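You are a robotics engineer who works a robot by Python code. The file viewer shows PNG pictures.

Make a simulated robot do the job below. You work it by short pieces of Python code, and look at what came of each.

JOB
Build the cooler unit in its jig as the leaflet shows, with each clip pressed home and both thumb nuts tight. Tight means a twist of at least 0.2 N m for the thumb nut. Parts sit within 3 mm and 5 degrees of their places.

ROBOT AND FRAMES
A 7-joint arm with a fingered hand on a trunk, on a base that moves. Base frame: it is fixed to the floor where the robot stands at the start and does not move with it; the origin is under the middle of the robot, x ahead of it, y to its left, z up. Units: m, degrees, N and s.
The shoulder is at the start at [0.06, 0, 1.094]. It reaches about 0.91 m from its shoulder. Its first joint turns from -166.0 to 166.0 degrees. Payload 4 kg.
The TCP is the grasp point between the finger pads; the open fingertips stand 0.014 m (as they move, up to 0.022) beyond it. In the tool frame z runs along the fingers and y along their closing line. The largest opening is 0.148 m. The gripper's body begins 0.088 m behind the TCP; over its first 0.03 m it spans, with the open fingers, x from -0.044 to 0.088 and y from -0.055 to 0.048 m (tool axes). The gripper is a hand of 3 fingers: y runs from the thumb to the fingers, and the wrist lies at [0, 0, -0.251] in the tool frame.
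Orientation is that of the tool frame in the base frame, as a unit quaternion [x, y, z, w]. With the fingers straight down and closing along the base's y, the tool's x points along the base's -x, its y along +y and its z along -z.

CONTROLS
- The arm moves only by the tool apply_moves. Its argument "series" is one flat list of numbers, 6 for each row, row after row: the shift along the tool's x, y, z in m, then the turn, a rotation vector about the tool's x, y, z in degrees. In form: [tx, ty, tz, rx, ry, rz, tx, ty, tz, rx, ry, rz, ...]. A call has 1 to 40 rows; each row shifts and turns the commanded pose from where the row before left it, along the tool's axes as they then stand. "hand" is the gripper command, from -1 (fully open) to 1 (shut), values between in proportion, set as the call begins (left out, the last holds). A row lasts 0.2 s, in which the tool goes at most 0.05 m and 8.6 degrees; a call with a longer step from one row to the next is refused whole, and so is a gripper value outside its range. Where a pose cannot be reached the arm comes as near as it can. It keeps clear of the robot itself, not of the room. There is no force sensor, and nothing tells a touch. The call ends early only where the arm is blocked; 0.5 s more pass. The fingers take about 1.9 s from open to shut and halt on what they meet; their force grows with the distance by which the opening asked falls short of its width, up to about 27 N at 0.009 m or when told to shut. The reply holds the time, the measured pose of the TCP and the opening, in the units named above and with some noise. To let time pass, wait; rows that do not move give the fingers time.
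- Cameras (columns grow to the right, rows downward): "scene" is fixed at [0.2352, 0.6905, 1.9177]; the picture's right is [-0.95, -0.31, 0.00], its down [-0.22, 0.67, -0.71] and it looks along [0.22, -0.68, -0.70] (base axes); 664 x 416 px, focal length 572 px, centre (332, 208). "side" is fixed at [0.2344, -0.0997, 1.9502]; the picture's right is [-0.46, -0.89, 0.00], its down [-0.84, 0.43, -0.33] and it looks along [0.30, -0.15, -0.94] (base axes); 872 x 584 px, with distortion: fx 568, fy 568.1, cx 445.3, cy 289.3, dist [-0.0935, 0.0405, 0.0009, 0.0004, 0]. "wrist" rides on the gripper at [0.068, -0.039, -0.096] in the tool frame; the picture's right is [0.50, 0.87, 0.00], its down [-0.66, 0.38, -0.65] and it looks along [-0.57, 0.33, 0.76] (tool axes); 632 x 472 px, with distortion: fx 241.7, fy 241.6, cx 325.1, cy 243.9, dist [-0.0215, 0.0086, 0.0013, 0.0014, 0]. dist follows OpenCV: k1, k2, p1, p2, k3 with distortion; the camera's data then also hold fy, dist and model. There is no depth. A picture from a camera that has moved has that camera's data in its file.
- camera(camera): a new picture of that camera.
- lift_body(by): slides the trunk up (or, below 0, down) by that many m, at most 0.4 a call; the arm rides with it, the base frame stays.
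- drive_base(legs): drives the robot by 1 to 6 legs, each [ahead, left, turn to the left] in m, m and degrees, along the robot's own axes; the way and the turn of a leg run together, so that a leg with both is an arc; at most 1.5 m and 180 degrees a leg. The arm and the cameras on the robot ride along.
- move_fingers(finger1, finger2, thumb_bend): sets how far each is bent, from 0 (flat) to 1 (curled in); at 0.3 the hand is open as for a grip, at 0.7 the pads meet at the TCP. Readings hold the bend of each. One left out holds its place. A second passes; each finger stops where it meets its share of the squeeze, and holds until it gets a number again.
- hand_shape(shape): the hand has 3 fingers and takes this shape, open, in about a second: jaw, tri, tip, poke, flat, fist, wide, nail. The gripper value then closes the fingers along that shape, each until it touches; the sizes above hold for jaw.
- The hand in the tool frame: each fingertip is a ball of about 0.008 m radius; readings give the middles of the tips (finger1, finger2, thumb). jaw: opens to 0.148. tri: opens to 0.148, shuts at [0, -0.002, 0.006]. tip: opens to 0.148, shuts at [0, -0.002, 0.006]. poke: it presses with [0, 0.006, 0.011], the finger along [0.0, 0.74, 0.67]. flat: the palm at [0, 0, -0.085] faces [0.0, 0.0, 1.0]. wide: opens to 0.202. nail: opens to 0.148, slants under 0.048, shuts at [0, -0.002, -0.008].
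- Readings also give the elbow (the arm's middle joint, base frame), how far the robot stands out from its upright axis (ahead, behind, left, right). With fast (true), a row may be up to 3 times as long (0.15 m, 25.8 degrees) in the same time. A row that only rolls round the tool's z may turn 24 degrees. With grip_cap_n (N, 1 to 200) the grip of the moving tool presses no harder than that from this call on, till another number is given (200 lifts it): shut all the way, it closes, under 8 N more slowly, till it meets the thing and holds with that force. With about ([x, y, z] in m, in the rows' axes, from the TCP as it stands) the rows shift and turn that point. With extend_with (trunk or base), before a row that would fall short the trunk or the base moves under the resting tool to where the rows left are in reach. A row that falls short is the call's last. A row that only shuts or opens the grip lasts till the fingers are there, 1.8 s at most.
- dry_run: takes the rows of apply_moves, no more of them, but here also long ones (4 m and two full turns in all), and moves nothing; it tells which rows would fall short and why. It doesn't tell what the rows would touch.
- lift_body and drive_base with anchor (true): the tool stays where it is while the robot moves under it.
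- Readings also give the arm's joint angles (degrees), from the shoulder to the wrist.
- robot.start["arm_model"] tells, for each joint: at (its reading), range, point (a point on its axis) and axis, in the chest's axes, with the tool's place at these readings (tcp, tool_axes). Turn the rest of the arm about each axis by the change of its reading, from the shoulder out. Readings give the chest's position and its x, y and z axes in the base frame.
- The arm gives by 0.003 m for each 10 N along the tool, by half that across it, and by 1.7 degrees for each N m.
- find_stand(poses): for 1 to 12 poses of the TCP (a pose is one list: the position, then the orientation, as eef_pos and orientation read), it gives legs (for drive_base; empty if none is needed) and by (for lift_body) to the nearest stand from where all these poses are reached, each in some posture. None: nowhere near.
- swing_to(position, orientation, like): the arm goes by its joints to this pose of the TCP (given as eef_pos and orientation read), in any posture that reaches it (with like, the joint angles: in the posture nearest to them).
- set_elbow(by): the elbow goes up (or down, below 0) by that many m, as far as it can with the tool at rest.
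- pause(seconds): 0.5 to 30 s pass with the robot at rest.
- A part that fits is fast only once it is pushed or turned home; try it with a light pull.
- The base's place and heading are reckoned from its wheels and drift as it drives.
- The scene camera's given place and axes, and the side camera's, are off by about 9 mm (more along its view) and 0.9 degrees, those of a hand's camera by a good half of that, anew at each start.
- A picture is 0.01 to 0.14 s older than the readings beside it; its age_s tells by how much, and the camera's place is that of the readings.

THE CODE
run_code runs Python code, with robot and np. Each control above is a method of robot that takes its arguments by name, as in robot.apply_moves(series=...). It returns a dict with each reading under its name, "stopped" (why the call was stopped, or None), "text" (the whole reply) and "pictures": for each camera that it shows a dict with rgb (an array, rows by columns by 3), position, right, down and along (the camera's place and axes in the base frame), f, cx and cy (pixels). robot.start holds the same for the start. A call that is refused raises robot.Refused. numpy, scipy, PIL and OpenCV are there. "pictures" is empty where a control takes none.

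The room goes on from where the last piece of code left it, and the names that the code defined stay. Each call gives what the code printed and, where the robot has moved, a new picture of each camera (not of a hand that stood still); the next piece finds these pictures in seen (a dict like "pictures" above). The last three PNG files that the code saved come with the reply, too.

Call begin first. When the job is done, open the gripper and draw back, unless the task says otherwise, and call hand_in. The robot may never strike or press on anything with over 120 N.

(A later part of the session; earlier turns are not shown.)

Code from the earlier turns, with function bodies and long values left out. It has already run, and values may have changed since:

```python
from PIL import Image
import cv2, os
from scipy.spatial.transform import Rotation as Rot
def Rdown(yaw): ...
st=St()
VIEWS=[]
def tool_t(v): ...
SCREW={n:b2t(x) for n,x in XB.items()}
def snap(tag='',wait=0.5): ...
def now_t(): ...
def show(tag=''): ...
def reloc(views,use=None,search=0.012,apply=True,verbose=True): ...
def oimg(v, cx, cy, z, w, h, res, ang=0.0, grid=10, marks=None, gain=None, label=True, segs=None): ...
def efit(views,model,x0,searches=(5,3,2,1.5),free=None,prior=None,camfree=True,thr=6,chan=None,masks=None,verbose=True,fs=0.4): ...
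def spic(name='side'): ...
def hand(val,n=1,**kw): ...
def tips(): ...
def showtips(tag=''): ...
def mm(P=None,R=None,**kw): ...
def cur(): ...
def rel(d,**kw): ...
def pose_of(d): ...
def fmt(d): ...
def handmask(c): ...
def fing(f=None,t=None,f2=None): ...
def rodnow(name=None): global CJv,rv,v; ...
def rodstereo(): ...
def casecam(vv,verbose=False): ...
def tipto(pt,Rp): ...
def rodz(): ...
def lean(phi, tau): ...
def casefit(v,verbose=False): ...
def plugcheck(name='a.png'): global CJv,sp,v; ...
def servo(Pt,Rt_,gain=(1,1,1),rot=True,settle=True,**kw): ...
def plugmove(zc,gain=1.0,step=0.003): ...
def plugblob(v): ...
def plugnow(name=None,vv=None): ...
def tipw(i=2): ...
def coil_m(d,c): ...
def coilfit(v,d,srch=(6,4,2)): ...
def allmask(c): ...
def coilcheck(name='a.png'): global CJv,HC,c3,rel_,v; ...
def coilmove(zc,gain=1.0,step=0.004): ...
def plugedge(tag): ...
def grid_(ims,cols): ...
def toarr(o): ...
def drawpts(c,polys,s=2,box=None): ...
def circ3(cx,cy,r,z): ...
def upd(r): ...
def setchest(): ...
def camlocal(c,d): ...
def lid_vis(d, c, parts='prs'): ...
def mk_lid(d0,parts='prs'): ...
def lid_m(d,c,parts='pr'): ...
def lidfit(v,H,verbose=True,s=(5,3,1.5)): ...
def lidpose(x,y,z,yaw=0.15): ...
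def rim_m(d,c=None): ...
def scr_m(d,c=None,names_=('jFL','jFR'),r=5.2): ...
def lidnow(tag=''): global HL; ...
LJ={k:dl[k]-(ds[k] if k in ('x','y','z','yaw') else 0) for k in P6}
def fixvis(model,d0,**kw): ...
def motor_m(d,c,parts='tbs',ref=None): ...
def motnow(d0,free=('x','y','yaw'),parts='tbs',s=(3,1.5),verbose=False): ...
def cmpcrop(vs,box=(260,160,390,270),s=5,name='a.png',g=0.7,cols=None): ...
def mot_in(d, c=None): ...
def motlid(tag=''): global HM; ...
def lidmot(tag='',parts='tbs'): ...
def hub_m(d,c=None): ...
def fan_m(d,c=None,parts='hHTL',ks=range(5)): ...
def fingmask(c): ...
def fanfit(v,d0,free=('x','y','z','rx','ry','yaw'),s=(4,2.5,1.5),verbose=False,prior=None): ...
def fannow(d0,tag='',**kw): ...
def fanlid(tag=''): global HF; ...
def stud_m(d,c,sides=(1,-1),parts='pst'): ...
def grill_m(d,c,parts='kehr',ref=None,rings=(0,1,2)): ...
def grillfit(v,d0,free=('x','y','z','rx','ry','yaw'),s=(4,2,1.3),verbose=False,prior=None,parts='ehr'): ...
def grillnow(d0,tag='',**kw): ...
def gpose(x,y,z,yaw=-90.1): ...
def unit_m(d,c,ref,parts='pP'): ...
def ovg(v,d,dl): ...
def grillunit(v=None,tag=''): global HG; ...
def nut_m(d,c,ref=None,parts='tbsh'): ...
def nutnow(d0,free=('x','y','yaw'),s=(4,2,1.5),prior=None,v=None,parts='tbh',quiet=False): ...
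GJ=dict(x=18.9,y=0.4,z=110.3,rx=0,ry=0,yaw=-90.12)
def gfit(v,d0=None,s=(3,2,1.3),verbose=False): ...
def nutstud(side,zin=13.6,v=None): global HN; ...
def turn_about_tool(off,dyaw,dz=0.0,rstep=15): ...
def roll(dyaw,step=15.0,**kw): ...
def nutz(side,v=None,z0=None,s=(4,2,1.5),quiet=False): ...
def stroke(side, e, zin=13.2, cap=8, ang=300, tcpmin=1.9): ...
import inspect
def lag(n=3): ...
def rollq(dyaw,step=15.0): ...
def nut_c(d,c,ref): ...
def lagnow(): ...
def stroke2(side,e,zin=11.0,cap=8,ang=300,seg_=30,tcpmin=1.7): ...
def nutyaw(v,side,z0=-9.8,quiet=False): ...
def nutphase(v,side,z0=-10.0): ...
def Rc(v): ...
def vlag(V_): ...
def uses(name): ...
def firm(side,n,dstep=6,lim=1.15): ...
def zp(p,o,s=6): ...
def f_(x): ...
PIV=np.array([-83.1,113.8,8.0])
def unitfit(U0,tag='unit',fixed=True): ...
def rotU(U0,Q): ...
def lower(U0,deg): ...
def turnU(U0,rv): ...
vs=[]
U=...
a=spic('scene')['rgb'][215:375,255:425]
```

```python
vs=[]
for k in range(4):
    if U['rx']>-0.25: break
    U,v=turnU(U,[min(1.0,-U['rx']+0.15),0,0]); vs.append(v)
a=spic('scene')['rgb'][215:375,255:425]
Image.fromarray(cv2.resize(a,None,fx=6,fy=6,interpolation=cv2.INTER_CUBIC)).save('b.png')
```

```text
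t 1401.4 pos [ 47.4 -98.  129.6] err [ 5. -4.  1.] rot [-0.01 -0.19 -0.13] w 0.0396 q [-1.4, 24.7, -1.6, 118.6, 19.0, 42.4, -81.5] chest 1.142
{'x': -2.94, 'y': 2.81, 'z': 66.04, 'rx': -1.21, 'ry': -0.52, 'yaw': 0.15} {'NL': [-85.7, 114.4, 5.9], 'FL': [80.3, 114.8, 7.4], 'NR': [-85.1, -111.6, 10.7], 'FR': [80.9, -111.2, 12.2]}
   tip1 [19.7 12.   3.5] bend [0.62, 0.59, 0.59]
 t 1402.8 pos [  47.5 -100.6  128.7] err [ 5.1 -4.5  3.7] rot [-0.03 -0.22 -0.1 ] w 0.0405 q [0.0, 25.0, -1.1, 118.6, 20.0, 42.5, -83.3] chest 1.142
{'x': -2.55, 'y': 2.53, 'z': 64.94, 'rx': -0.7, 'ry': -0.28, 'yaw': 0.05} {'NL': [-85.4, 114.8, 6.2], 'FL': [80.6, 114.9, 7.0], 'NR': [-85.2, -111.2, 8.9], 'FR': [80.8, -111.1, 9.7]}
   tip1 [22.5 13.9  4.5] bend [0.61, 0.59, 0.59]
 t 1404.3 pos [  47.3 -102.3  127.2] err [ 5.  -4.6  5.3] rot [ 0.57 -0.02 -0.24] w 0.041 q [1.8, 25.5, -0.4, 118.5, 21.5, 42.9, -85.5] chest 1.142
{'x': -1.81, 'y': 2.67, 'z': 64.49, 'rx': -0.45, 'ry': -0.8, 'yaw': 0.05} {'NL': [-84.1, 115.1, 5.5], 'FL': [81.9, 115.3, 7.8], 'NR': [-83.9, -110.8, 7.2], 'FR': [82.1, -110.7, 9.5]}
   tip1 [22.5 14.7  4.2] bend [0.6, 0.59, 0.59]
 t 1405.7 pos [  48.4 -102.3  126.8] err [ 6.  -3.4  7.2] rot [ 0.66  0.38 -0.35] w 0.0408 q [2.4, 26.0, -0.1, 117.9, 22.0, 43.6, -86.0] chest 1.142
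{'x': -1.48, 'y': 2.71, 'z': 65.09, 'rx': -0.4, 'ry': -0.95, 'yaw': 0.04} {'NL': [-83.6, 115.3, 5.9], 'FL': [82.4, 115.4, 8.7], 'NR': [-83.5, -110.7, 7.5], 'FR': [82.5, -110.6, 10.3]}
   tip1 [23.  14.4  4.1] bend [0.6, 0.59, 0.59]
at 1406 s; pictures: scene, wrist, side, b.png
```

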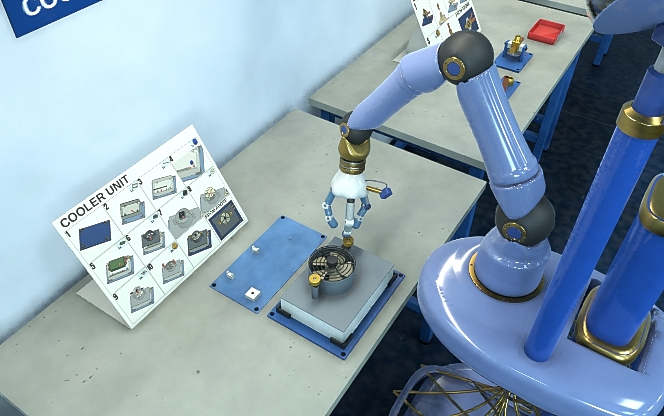

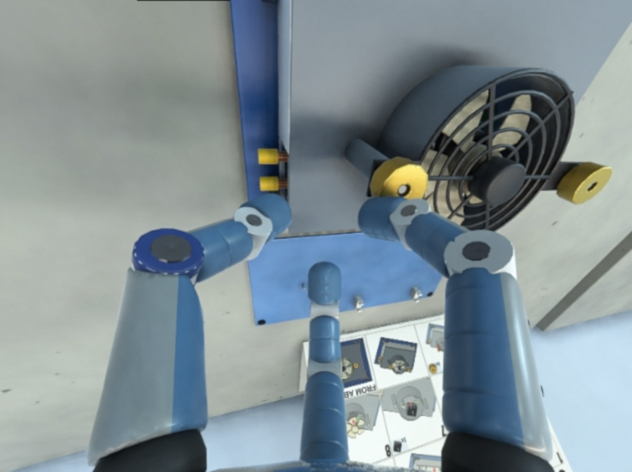

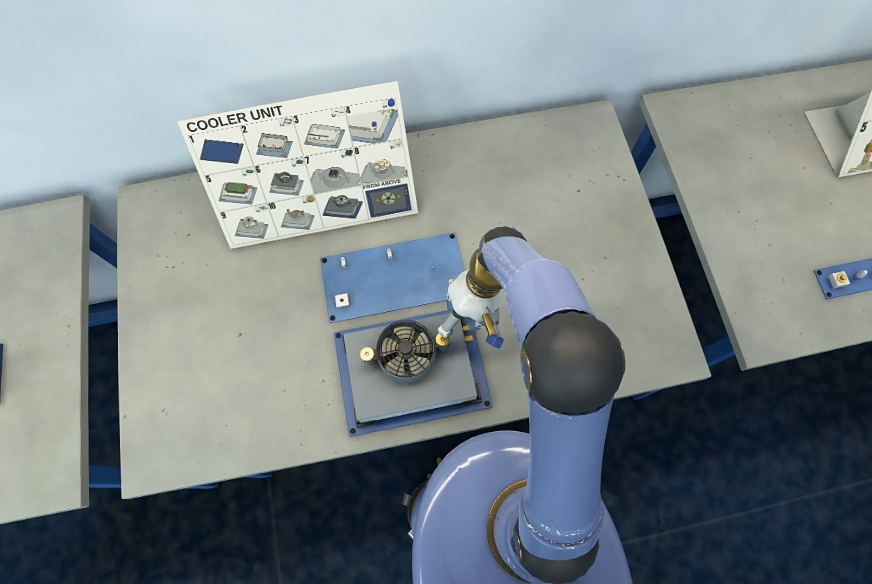

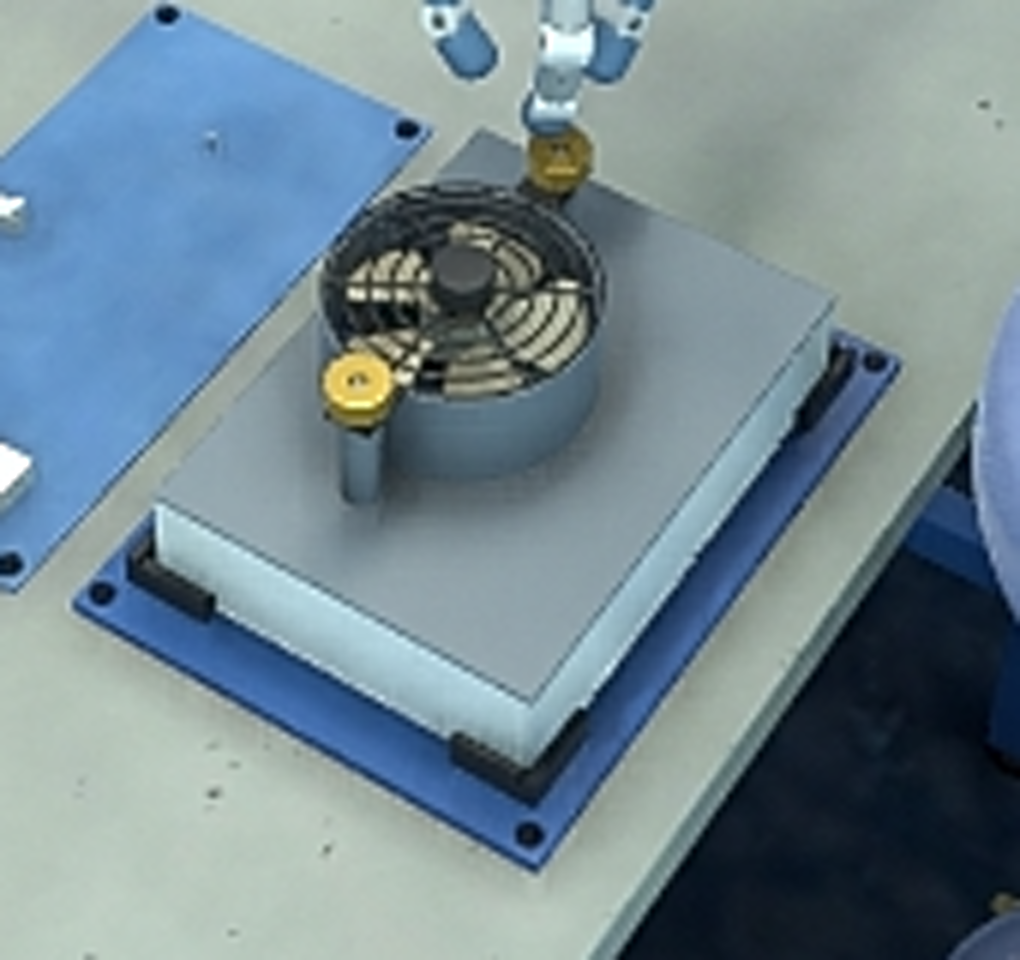

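```python
rel([5,-5,5],step=0.0015); showtips()
rel([6,-8,4],step=0.002); showtips()
rel([5,-9,3],step=0.002); showtips()
U,v=unitfit(dict(LJ))
cmpcrop([v],box=(200,0,632,300),s=3)
```

```text
t 1407.9 pos [  52.2 -105.4  127.5] err [ 4.9 -1.5  2.8] rot [ 0.39  0.09 -0.44] w 0.0399 q [2.6, 26.1, -0.3, 117.4, 21.7, 43.7, -86.0] chest 1.1409
 w 0.0399 r [30.7 29.5 28.4] tips [[26.8, 14.9, 7.4], [-25.6, 14.7, 6.0], [0.5, -28.4, 5.7]]
 t 1409.6 pos [  54.3 -110.4  127.8] err [ 0.9  1.5 -0.9] rot [-0.05  0.   -0.36] w 0.0411 q [2.8, 26.3, -0.6, 116.9, 21.2, 43.9, -86.1] chest 1.1407
 w 0.0411 r [35.5 29.5 28.4] tips [[31.0, 17.2, 8.3], [-25.6, 14.7, 6.0], [0.5, -28.4, 5.7]]
 t 1411.1 pos [  57.9 -118.2  130.8] err [-0.5  2.7 -0.9] rot [-0.04  0.1   0.19] w 0.0399 q [3.7, 26.5, -0.8, 115.8, 20.6, 45.2, -87.0] chest 1.1407
 w 0.0399 r [28.7 29.5 28.4] tips [[24.9, 14.2, 5.9], [-25.6, 14.7, 6.0], [0.5, -28.4, 5.7]]
{'x': -0.72, 'y': 1.52, 'z': 65.31, 'rx': -0.71, 'ry': -1.01, 'yaw': 0.27} {'NL': [-83.2, 113.4, 5.5], 'FL': [82.8, 114.2, 8.4], 'NR': [-82.2, -112.6, 8.3], 'FR': [83.8, -111.8, 11.2]}
at 1412 s; pictures: scene, wrist, side, a.png
```

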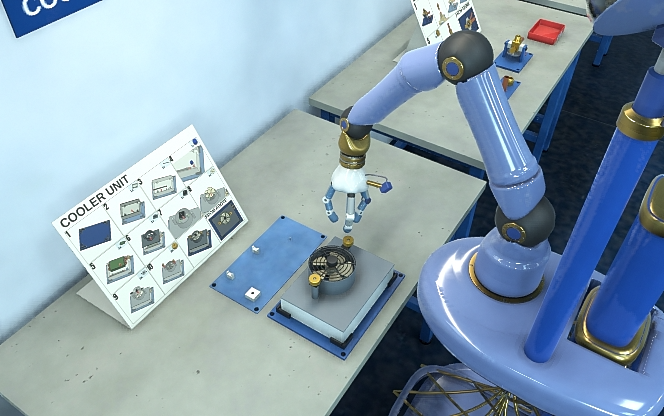

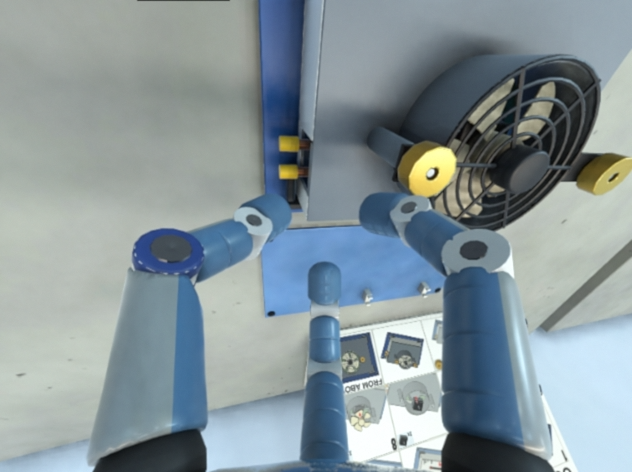

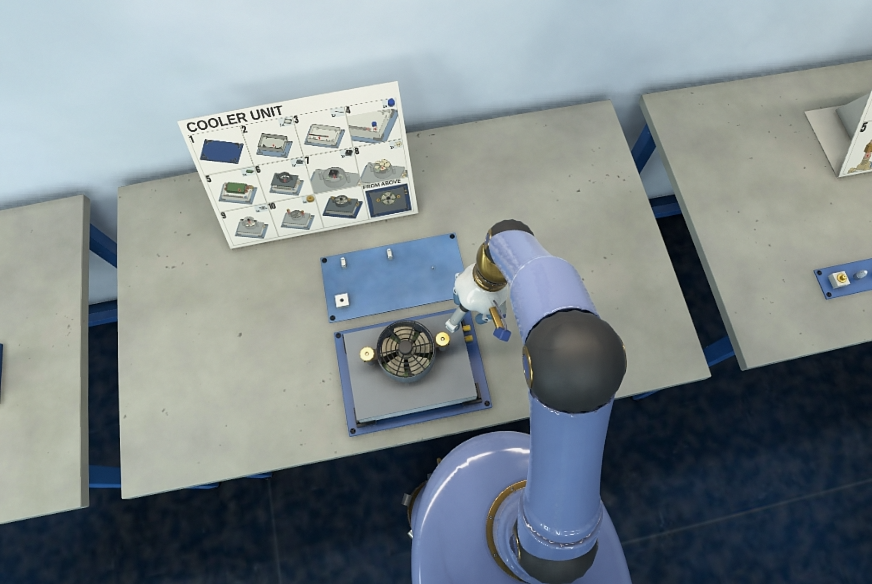

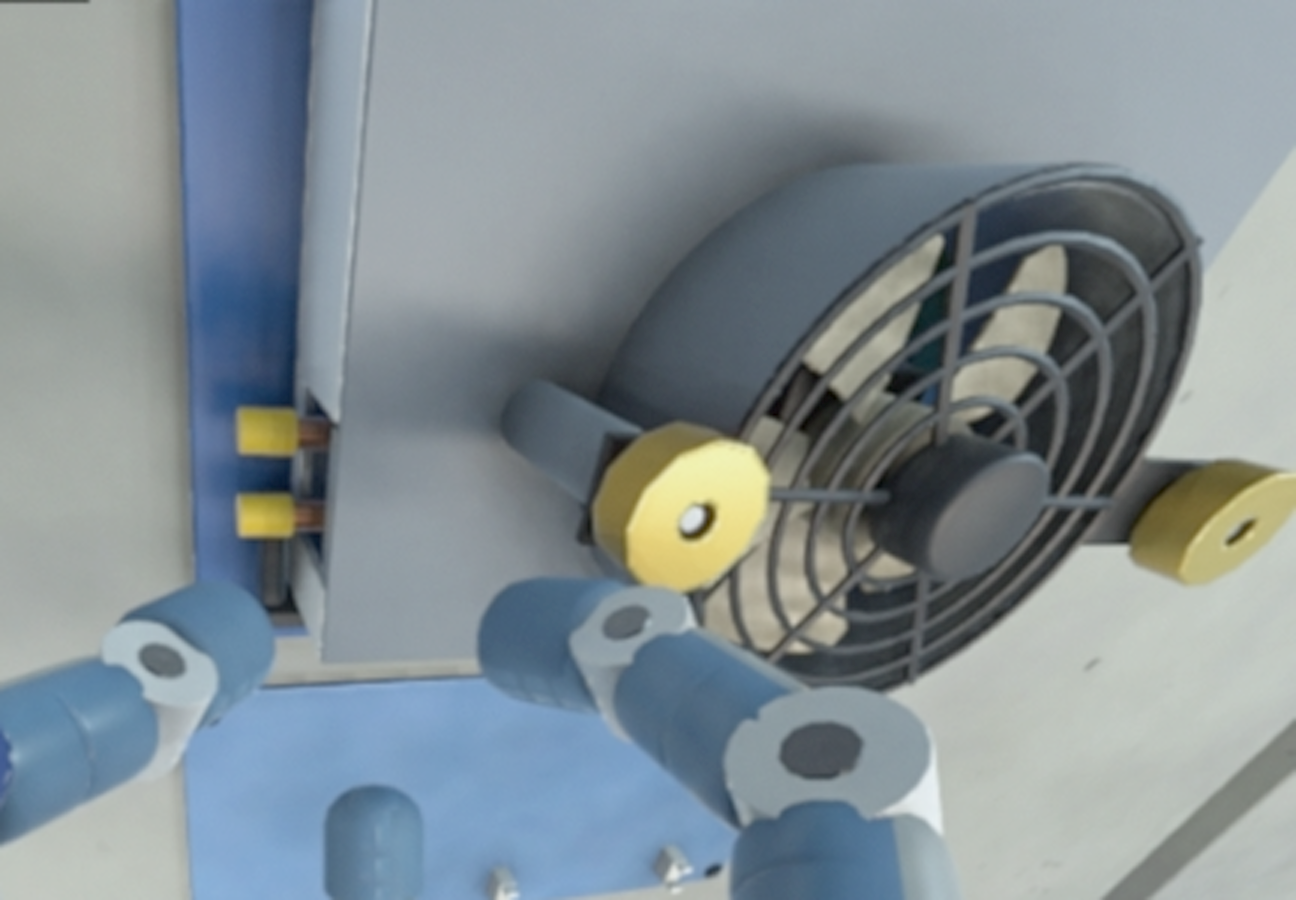

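```python
rel([5,-8,25],step=0.005); rel([0,0,55]); 
hand(-1.0,n=5,grip_cap_n=200)
ids=[]
mm([30,-60,215],Rdown(-30)); ids.append(snap('chk')['id'])
mm([20,-90,200],Rdown(60)); ids.append(snap('chk')['id'])
mm([20,-40,215],Rdown(-30)); 
mm([10,60,205],Rdown(-120)); ids.append(snap('chk')['id'])
mm([60,0,205],Rdown(-200)); ids.append(snap('chk')['id'])
U=efit(ids,lambda d,c:unit_m(d,c,LJ,'prP'),dict(LJ),searches=(5,3,2,1.5),verbose=True)
R_,t_=pose_of(U); print({nm:(R_@np.array(P)+t_).round(1).tolist() for nm,P in dict(NL=[-83,113,-57],FL=[83,113,-57],NR=[-83,-113,-57],FR=[83,-113,-57]).items()})
Image.fromarray(grid_([VIEWS[i]['rgb'] for i in ids],2)).save('a.png')
```

```text
t 1413.1 pos [  63.  -127.7  155.2] err [-0.3  1.3 -1.5] rot [-0.05  0.09  0.14] w 0.0399 q [4.3, 24.4, -1.5, 113.6, 19.3, 49.6, -86.2] chest 1.1412
 t 1414.0 pos [  64.2 -126.3  209.5] err [ 0.8  2.6 -2.2] rot [-0.09 -0.01  0.13] w 0.0399 q [3.8, 18.8, -1.9, 110.6, 17.3, 57.6, -82.8] chest 1.1412
 t 1417.6 pos [ 31.6 -58.1 212.7] err [ 1.6  1.9 -2.3] rot [-0.19 -0.03 -0.  ] w 0.1459 q [-15.1, 11.6, -0.9, 118.5, 0.0, 49.9, -45.9] chest 1.1412
 t 1421.5 pos [ 17.6 -87.1 197.1] err [-2.4  2.9 -2.9] rot [ 0.04  0.11 -0.02] w 0.1459 q [-1.2, 10.7, 9.7, 123.3, -2.4, 46.3, -137.7] chest 1.1412
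 t 1425.3 pos [ 19.6 -37.5 212.6] err [-0.4  2.5 -2.4] rot [-0.38  0.01 -0.25] w 0.1459 q [-15.9, 10.8, 2.4, 119.6, -1.1, 49.7, -40.9] chest 1.1412
 t 1428.8 pos [  9.3  62.3 201.3] err [-0.7  2.3 -3.7] rot [-0.2   0.02 -0.04] w 0.1459 q [-39.7, 16.9, -8.7, 113.5, 3.1, 50.0, 59.3] chest 1.141
 t 1432.4 pos [ 57.5   2.3 202.2] err [-2.5  2.3 -2.8] rot [-0.15  0.17  0.2 ] w 0.1459 q [-42.1, 20.7, -24.7, 109.7, 10.7, 52.1, 121.8] chest 1.141
{'x': (-1.24, 0.3), 'y': (2.41, 0.29), 'z': (63.82, 0.28), 'rx': (-0.03, 0.06), 'ry': (0.02, 0.07), 'yaw': (0.03, 0.05)} [(471, 136, 0.21), (472, 174, 0.24), (473, 178, 0.4), (474, 185, 0.18)]
{'NL': [-84.3, 115.3, 6.8], 'FL': [81.7, 115.4, 6.7], 'NR': [-84.2, -110.7, 6.9], 'FR': [81.8, -110.6, 6.8]}
at 1433 s; pictures: scene, wrist, side, a.png
```

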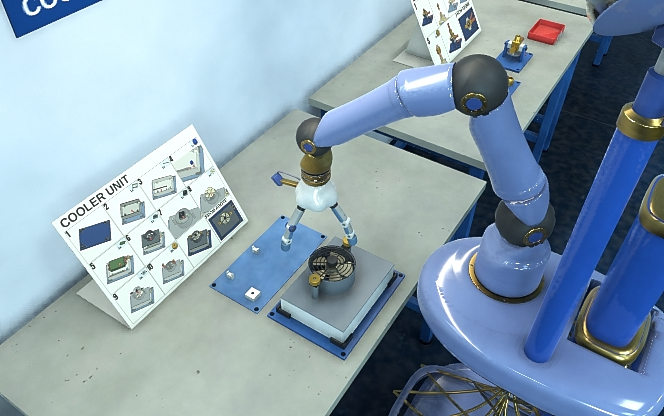

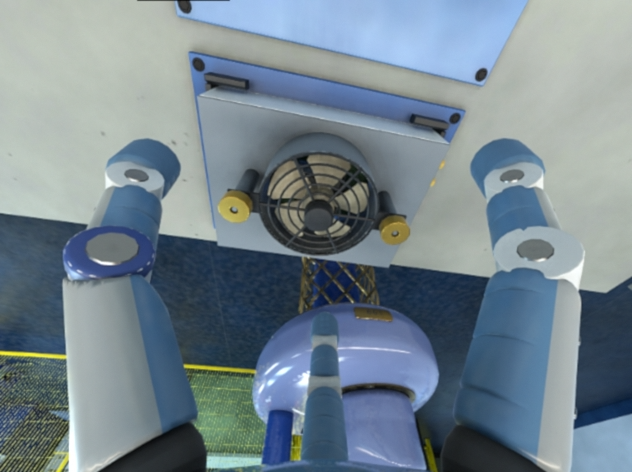

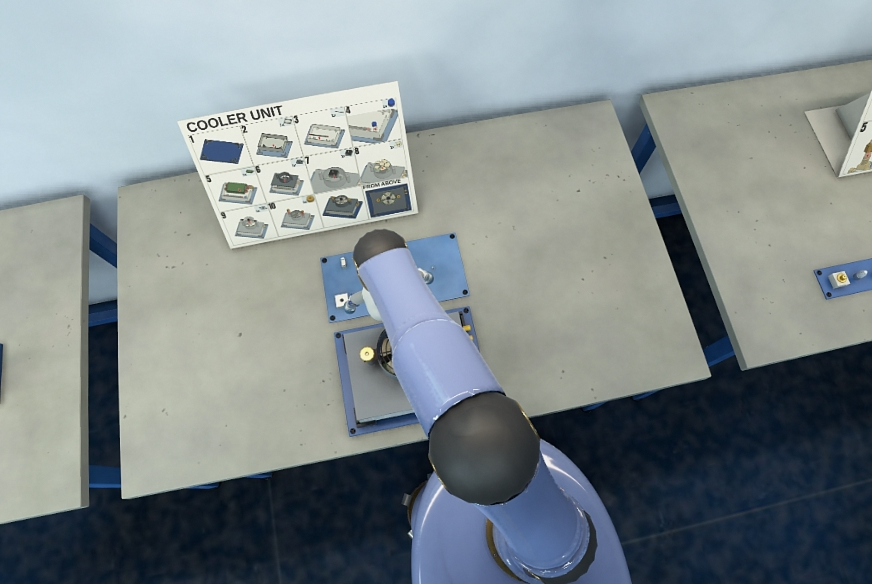

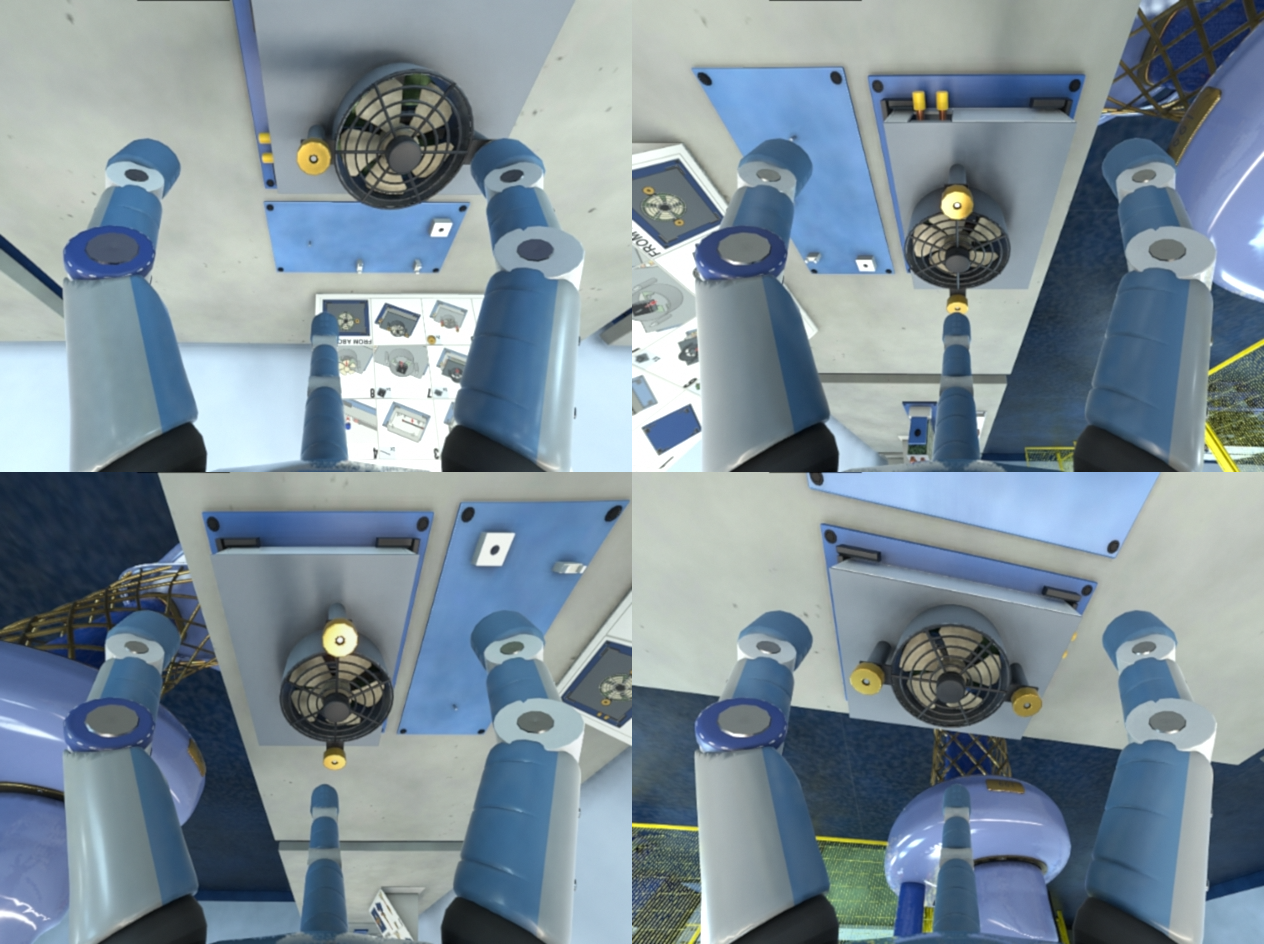

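```python
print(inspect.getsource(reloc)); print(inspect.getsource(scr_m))
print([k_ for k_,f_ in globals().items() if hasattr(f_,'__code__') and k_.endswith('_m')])
print([(V_['id'],V_['tag']) for V_ in VIEWS if V_['tag'] in('nut stud',)][-12:])
for i_ in ids: 
    try: print(i_,nutphase(VIEWS[i_],-1,z0=-10.3))
    except Exception as ex: print(ex)
```

```text
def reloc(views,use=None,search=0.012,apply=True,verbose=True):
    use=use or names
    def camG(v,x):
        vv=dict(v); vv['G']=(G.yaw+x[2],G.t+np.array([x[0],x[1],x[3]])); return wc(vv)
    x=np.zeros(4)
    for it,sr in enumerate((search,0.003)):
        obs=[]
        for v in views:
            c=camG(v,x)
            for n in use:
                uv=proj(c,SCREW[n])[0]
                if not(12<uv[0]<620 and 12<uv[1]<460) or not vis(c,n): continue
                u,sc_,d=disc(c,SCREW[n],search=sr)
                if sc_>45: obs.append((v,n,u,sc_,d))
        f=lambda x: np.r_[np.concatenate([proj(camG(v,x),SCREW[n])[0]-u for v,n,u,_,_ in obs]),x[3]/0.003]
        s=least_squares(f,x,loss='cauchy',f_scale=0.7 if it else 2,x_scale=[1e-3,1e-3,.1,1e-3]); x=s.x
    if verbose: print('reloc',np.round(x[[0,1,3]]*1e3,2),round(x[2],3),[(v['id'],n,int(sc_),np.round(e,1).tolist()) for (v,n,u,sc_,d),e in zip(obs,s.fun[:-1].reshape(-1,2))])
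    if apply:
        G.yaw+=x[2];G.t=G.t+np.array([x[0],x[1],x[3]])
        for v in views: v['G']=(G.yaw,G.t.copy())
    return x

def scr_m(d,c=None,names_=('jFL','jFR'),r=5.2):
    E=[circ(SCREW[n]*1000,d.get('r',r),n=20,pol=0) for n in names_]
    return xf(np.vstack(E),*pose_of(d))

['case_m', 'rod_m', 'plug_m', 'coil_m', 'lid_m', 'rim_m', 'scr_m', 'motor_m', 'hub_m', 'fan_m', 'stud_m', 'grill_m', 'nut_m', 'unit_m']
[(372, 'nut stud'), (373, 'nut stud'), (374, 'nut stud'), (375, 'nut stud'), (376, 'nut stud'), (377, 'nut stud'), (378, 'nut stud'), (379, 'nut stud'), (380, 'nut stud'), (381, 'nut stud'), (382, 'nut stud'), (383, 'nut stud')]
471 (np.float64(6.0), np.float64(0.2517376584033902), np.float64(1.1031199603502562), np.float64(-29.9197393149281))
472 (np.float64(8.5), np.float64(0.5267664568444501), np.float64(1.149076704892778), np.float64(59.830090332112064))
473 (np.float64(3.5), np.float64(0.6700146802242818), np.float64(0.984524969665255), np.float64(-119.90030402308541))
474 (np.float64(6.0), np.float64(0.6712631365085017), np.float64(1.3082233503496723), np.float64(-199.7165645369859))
at 1433 s; pictures: none, as the robot has not moved
```

```python
print({k_:np.round(x_*1000,1) for k_,x_ in SCREW.items()})
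JN=[k_ for k_ in SCREW if k_.startswith('j')]
VIS={471:['jFR'],472:['jFR','jNR'],473:['jFL','jNL'],474:['jFL','jFR']}
def both_m(d,c):
    J=dict(x=d['jx'],y=d['jy'],z=d['jz'],rx=0,ry=0,yaw=d['jyaw'])
    return np.vstack([unit_m(d,c,LJ,'prP'),scr_m(J,c,names_=VIS[c['id']])])
def unitvsjig(ids):
    d0=dict(U); d0.update(jx=0.,jy=0.,jz=0.,jyaw=0.)
    d=efit(ids,both_m,d0,searches=(4,2,1.5),verbose=True)
    print('unit rel jig',round(d['x']-d['jx'],2),round(d['y']-d['jy'],2),round(d['z']-d['jz'],2),round(d['yaw']-d['jyaw'],2)); return d
d=unitvsjig(ids)
A=oimg(372,45,-125,45,70,90,0.15,grid=10); B=oimg(472,45,-125,45,70,90,0.15,grid=10)
Image.fromarray(np.hstack([A,B])).save('a.png')
print(VIEWS[372]['tag'],tool_t(VIEWS[372])[0])
```

```text
{'jNR': array([ -97.7, -133.6,    8.7]), 'jNL': array([-97.7, 133.6,   8.8]), 'jFL': array([ 97.6, 133.6,   9.2]), 'jFR': array([  97.8, -133.6,    8.6]), 'tNR': array([ 138.7, -140.7,    4.7]), 'tNL': array([138.7, 140.7,   4.7]), 'tFL': array([270.5, 140.7,   4.7]), 'tFR': array([ 270.4, -140.7,    4.7])}
{'x': (-1.22, 0.29), 'y': (2.51, 0.29), 'z': (63.67, 0.27), 'rx': (-0.01, 0.06), 'ry': (0.04, 0.07), 'yaw': (0.05, 0.05), 'jx': (0.08, 0.33), 'jy': (0.8, 0.32), 'jz': (0.72, 0.36), 'jyaw': (-0.01, 0.05)} [(471, 156, 0.17), (472, 213, 0.24), (473, 218, 0.34), (474, 220, 0.24)]
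unit rel jig -1.3 1.71 62.95 0.07
nut stud [ 0.0172 -0.0687  0.1477]
at 1433 s; pictures: a.png
```

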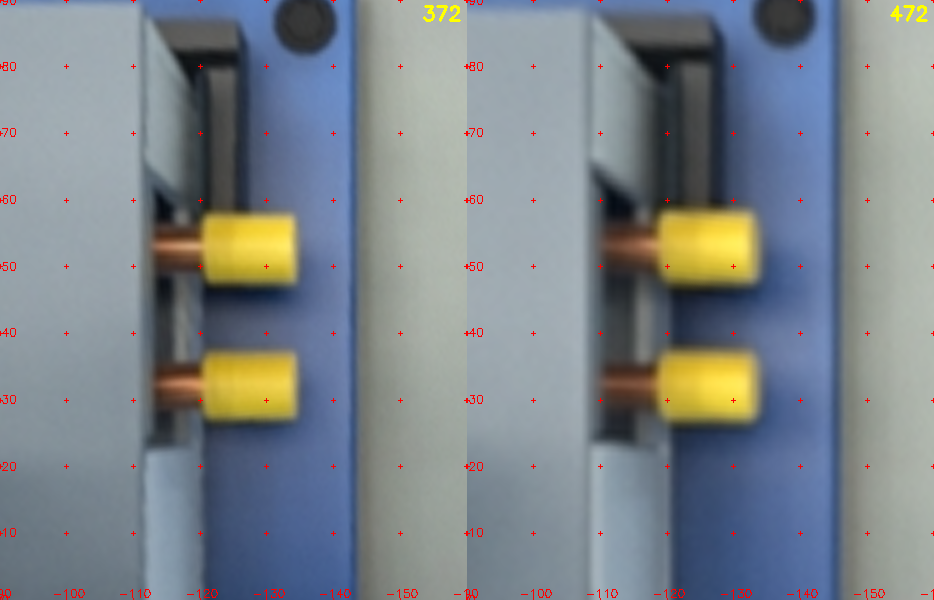

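```python
GJ.update(x=18.0,y=1.8)
mm([30,40,200],Rdown(-120)); 
mm([18.8,72,190],Rdown(-57.5)); hand(0.45,n=6)
mm([18.8,72,147],Rdown(-57.5),step=0.01)
v,q_,z_,e=nutz(1,z0=-9.6); print(nutphase(v,1,z0=-9.6))
rel([-0.8*e[0],-0.8*e[1],133-now_t()[0][2]*1e3],step=0.004)
v,q_,z_,e=nutz(1,z0=-9.6); print(nutphase(v,1,z0=-9.6))
rel([-0.6*e[0],-0.6*e[1],127.9-now_t()[0][2]*1e3],step=0.002)
v,q_,z_,e=nutz(1,z0=-9.6); print(nutphase(v,1,z0=-9.6))
cmpcrop([v],box=(250,165,400,295),s=7)
```

```text
t 1436.1 pos [ 28.9  42.4 196.9] err [-1.1  2.4 -3.1] rot [-0.2  -0.3   0.03] w 0.1459 q [-35.2, 18.1, -7.9, 112.6, 2.8, 49.3, 55.7] chest 1.141
 t 1438.7 pos [ 17.2  74.9 185.9] err [-1.6  2.9 -4.1] rot [-0.36 -0.16  0.17] w 0.1459 q [-28.8, 20.1, 5.1, 111.8, -2.9, 48.3, 2.7] chest 1.141
 t 1443.6 pos [ 17.   75.4 143.1] err [-1.8  3.4 -3.9] rot [-0.35 -0.16 -0.04] w 0.0407 q [-30.6, 24.7, 3.1, 113.9, -2.5, 41.5, 2.7] chest 1.1414
nut z vs stud tip -8.79 side -0.32 inhand [-2.67  0.25 26.27] tcp-stud [-1.88  1.99 17.46] grill [18.6, 1.4, 109.5, -89.7]
(np.float64(18.0), np.float64(0.5473244468687021), np.float64(1.2286752660300622), np.float64(-57.54517655864176))
 t 1445.2 pos [ 18.6  72.9 132.4] err [-1.7  2.4 -4.7] rot [-0.38 -0.19  0.09] w 0.0407 q [-30.3, 25.9, 3.0, 114.3, -2.7, 39.9, 2.3] chest 1.1414
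nut z vs stud tip -8.82 side -0.19 inhand [-0.44 -0.3  16.73] tcp-stud [-0.14  0.47  7.9 ] grill [18.6, 1.4, 108.8, -89.7]
(np.float64(18.0), np.float64(0.3376063220077388), np.float64(1.3976297971039224), np.float64(-57.44444959622566))
 t 1446.7 pos [ 19.6  73.2 127.8] err [-0.7  3.1 -4.8] rot [-0.34 -0.24 -0.04] w 0.0407 q [-30.3, 26.5, 2.9, 114.3, -2.7, 39.2, 2.4] chest 1.1414
nut z vs stud tip -8.81 side -0.36 inhand [-0.52 -0.81 11.45] tcp-stud [0.19 0.63 2.64] grill [18.7, 1.5, 109.3, -89.8]
(np.float64(17.0), np.float64(0.4579828393371691), np.float64(1.3331498166729), np.float64(-57.536460020201524))
at 1447 s; pictures: scene, wrist, side, a.png
```

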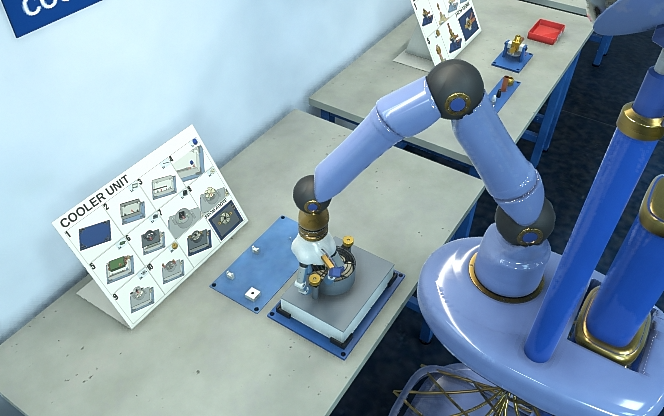

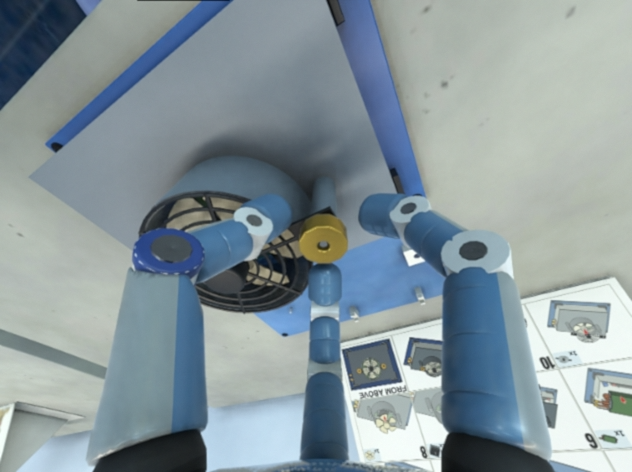

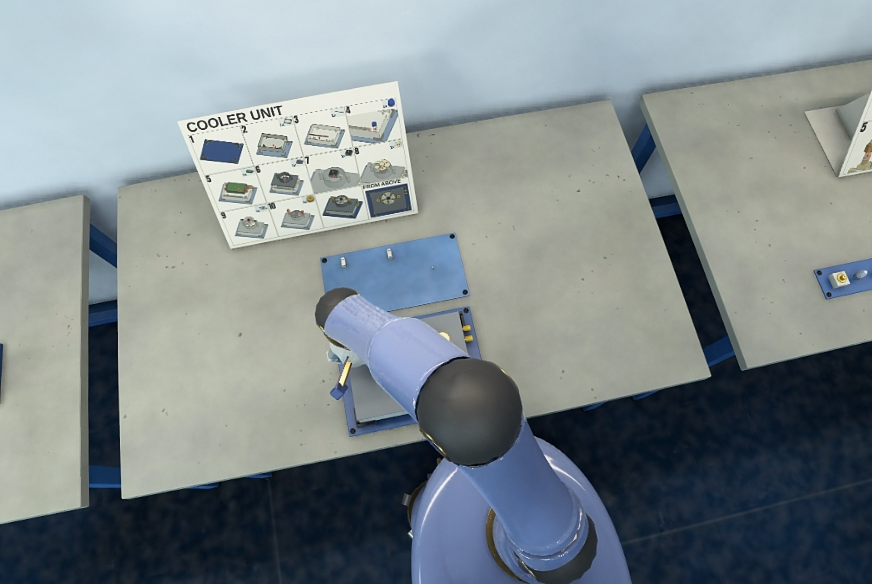

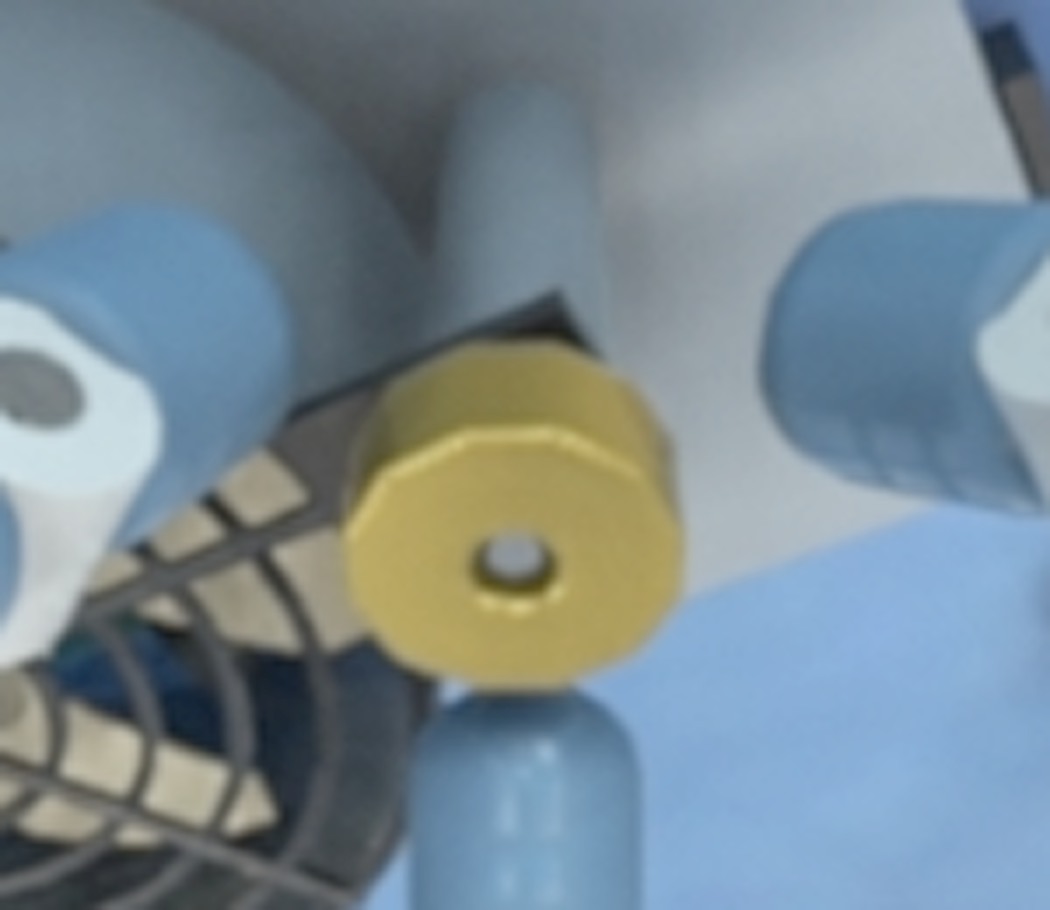

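```python
def firm(side,n,dstep=5,lim=1.1,z0=-9.6):
    hand(1.0,n=2,grip_cap_n=8); hand(1.0,n=4,grip_cap_n=200)
    vs=[snap('tight grip')]; ph,b0,b1,psi=nutphase(vs[0],side,z0); print('start psi %.1f nut %.1f inhand %.1f lag %.2f'%(psi,ph,(ph-psi)%30,vlag(vs[0]))); showtips()
    ls=[]
    for k in range(n):
        rollq(-dstep,2); v=snap('tighten'); vs.append(v)
        ph,b0,b1,psi=nutphase(v,side,z0); l,az=lagnow(); ls.append(l); T=tips(); r_=np.hypot(T[:,0],T[:,1])
        zin=nutz(side,v=v,z0=z0,quiet=True); zin=zin[3][2]-zin[2]
        print('psi %.1f nut %.1f inhand %.1f q %.2f/%.2f lag %.2f'%(psi,ph,(ph-psi)%30,b0,b1,l),az.round(0),r_.round(1),T[:,2].round(1),'z %.1f zin %.1f'%(now_t()[0][2]*1e3,zin))
        if np.mean(ls[-2:])>lim or az[0]<20 or r_.min()<14.8 or T[:,2].min()<3.2 or zin>13.0: print('stop'); break
    return vs,ls
def release():
    l,_=lagnow(); q7a=st.r['joint angles'][6]
    hand(0.45,n=4); upd(robot.pause(seconds=0.5)); l0,_=lagnow(); T=tips(); r_=np.hypot(T[:,0],T[:,1])
    print('relaxed %.2f deg = %.2f N m, q7 %.1f'%(l-l0,(l-l0)/1.7,st.r['joint angles'][6]-q7a),'r',r_.round(1))
    assert r_.min()>26, 'a finger did not open'
vs,ls=firm(1,5)
release()
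cmpcrop(vs,box=(280,190,370,280),s=4,cols=3)
```

```text
start psi -57.5 nut 18.0 inhand 15.5 lag 0.00
 w 0.0209 r [16.2 18.1 17.5] tips [[14.2, 7.7, 5.0], [-15.6, 9.1, 6.0], [-0.4, -17.5, 6.2]]
psi -62.3 nut 16.0 inhand 18.3 q 0.71/1.58 lag 0.24 [ 28. 146. -91.] [16.8 17.9 17.5] [4.2 5.  6.2] z 127.2 zin 10.8
psi -67.1 nut 17.5 inhand 24.6 q 0.97/1.47 lag 0.44 [ 25. 141. -92.] [16.9 18.  17.9] [5.3 5.4 5.7] z 127.6 zin 11.3
psi -72.0 nut 17.5 inhand 29.5 q 0.77/1.32 lag 0.44 [ 29. 146. -89.] [15.  19.2 16.6] [3.8 6.  4.9] z 128.0 zin 8.6
psi -76.8 nut 17.5 inhand 4.3 q 0.75/1.30 lag 0.71 [ 29. 141. -89.] [15.  20.1 16.6] [3.8 6.3 4.9] z 128.0 zin 8.6
psi -82.4 nut 0.0 inhand 22.4 q 3.45/3.73 lag 0.15 [ 153. -135.  -94.] [13.8 13.6  7.8] [-7.9 -1.4  2.9] z 130.7 zin 13.4
stop
relaxed 0.05 deg = 0.03 N m, q7 -0.1 r [27.9 28.7 28.6]
at 1461 s; pictures: scene, wrist, side, a.png
```

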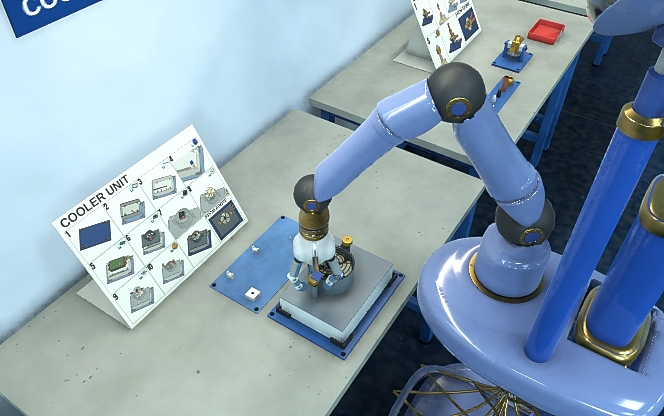

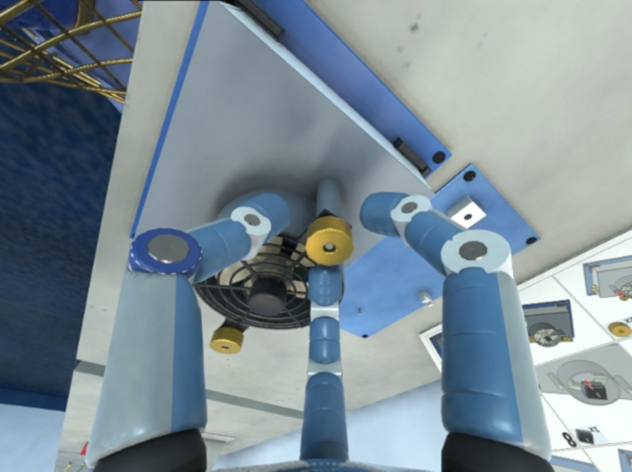

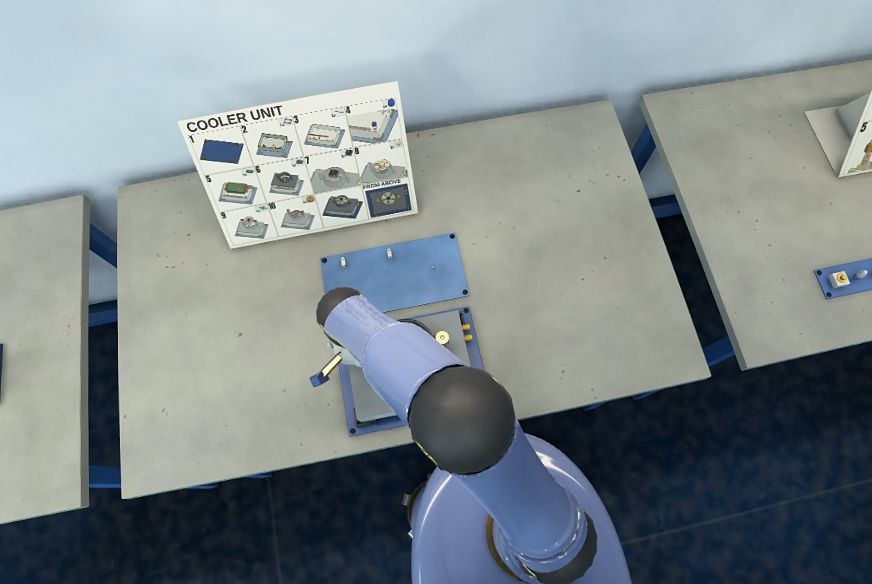

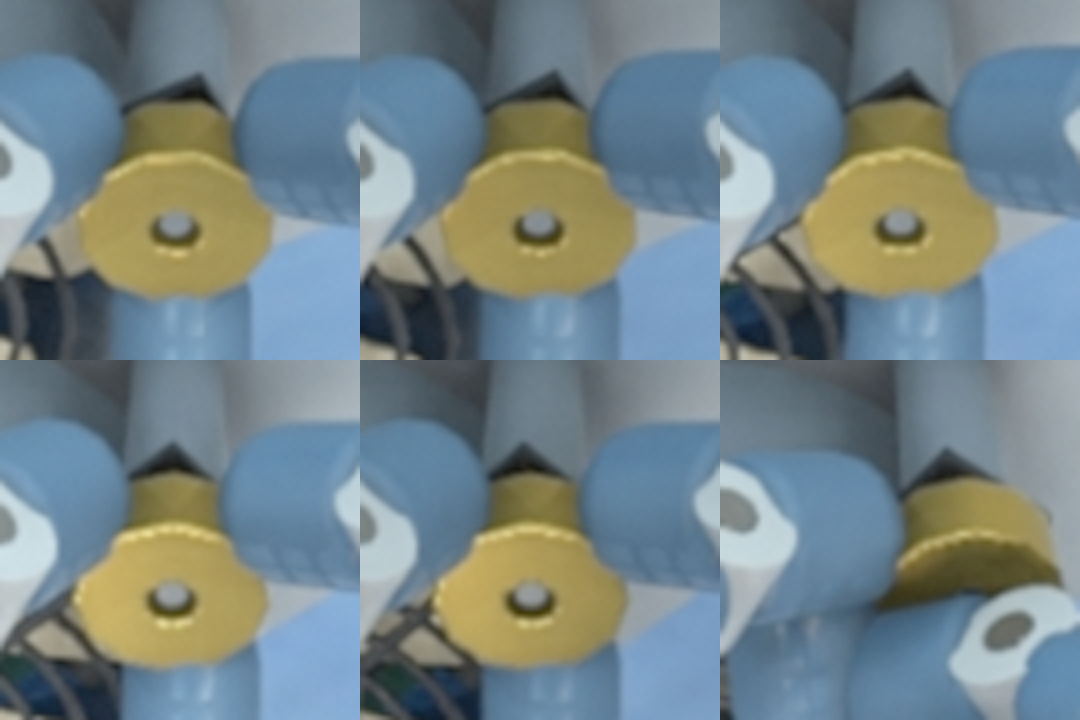

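```python
show(); showtips()
U1,v=unitfit(dict(LJ))
dg=gfit(v); print(fmt(dg))
a=spic('scene')['rgb'][215:375,255:425]
Image.fromarray(cv2.resize(a,None,fx=6,fy=6,interpolation=cv2.INTER_CUBIC)).save('b.png')
Image.fromarray(cv2.resize(v['rgb'][0:360,110:520],None,fx=3,fy=3,interpolation=cv2.INTER_CUBIC)).save('a.png')
```

```text
t 1461.1 pos [ 18.8  71.9 128.5] err [-1.6  1.7 -4.1] rot [-0.05  0.01  0.1 ] w 0.0411 q [-34.7, 26.4, -2.6, 114.5, 1.7, 39.2, 23.3] chest 1.1403
 w 0.0411 r [27.9 28.7 28.6] tips [[24.3, 13.8, 5.2], [-25.4, 13.3, 6.3], [0.2, -28.6, 6.1]]
{'x': 0.85, 'y': 2.35, 'z': 63.62, 'rx': -0.61, 'ry': -0.35, 'yaw': 0.12} {'NL': [-82.0, 114.6, 4.9], 'FL': [84.0, 114.9, 5.9], 'NR': [-81.6, -111.4, 7.3], 'FR': [84.4, -111.1, 8.3]}
{'x': 19.39, 'y': 1.14, 'z': 110.16, 'rx': 0.01, 'ry': 0.02, 'yaw': -88.05}
at 1462 s; pictures: scene, wrist, side, b.png, a.png
```

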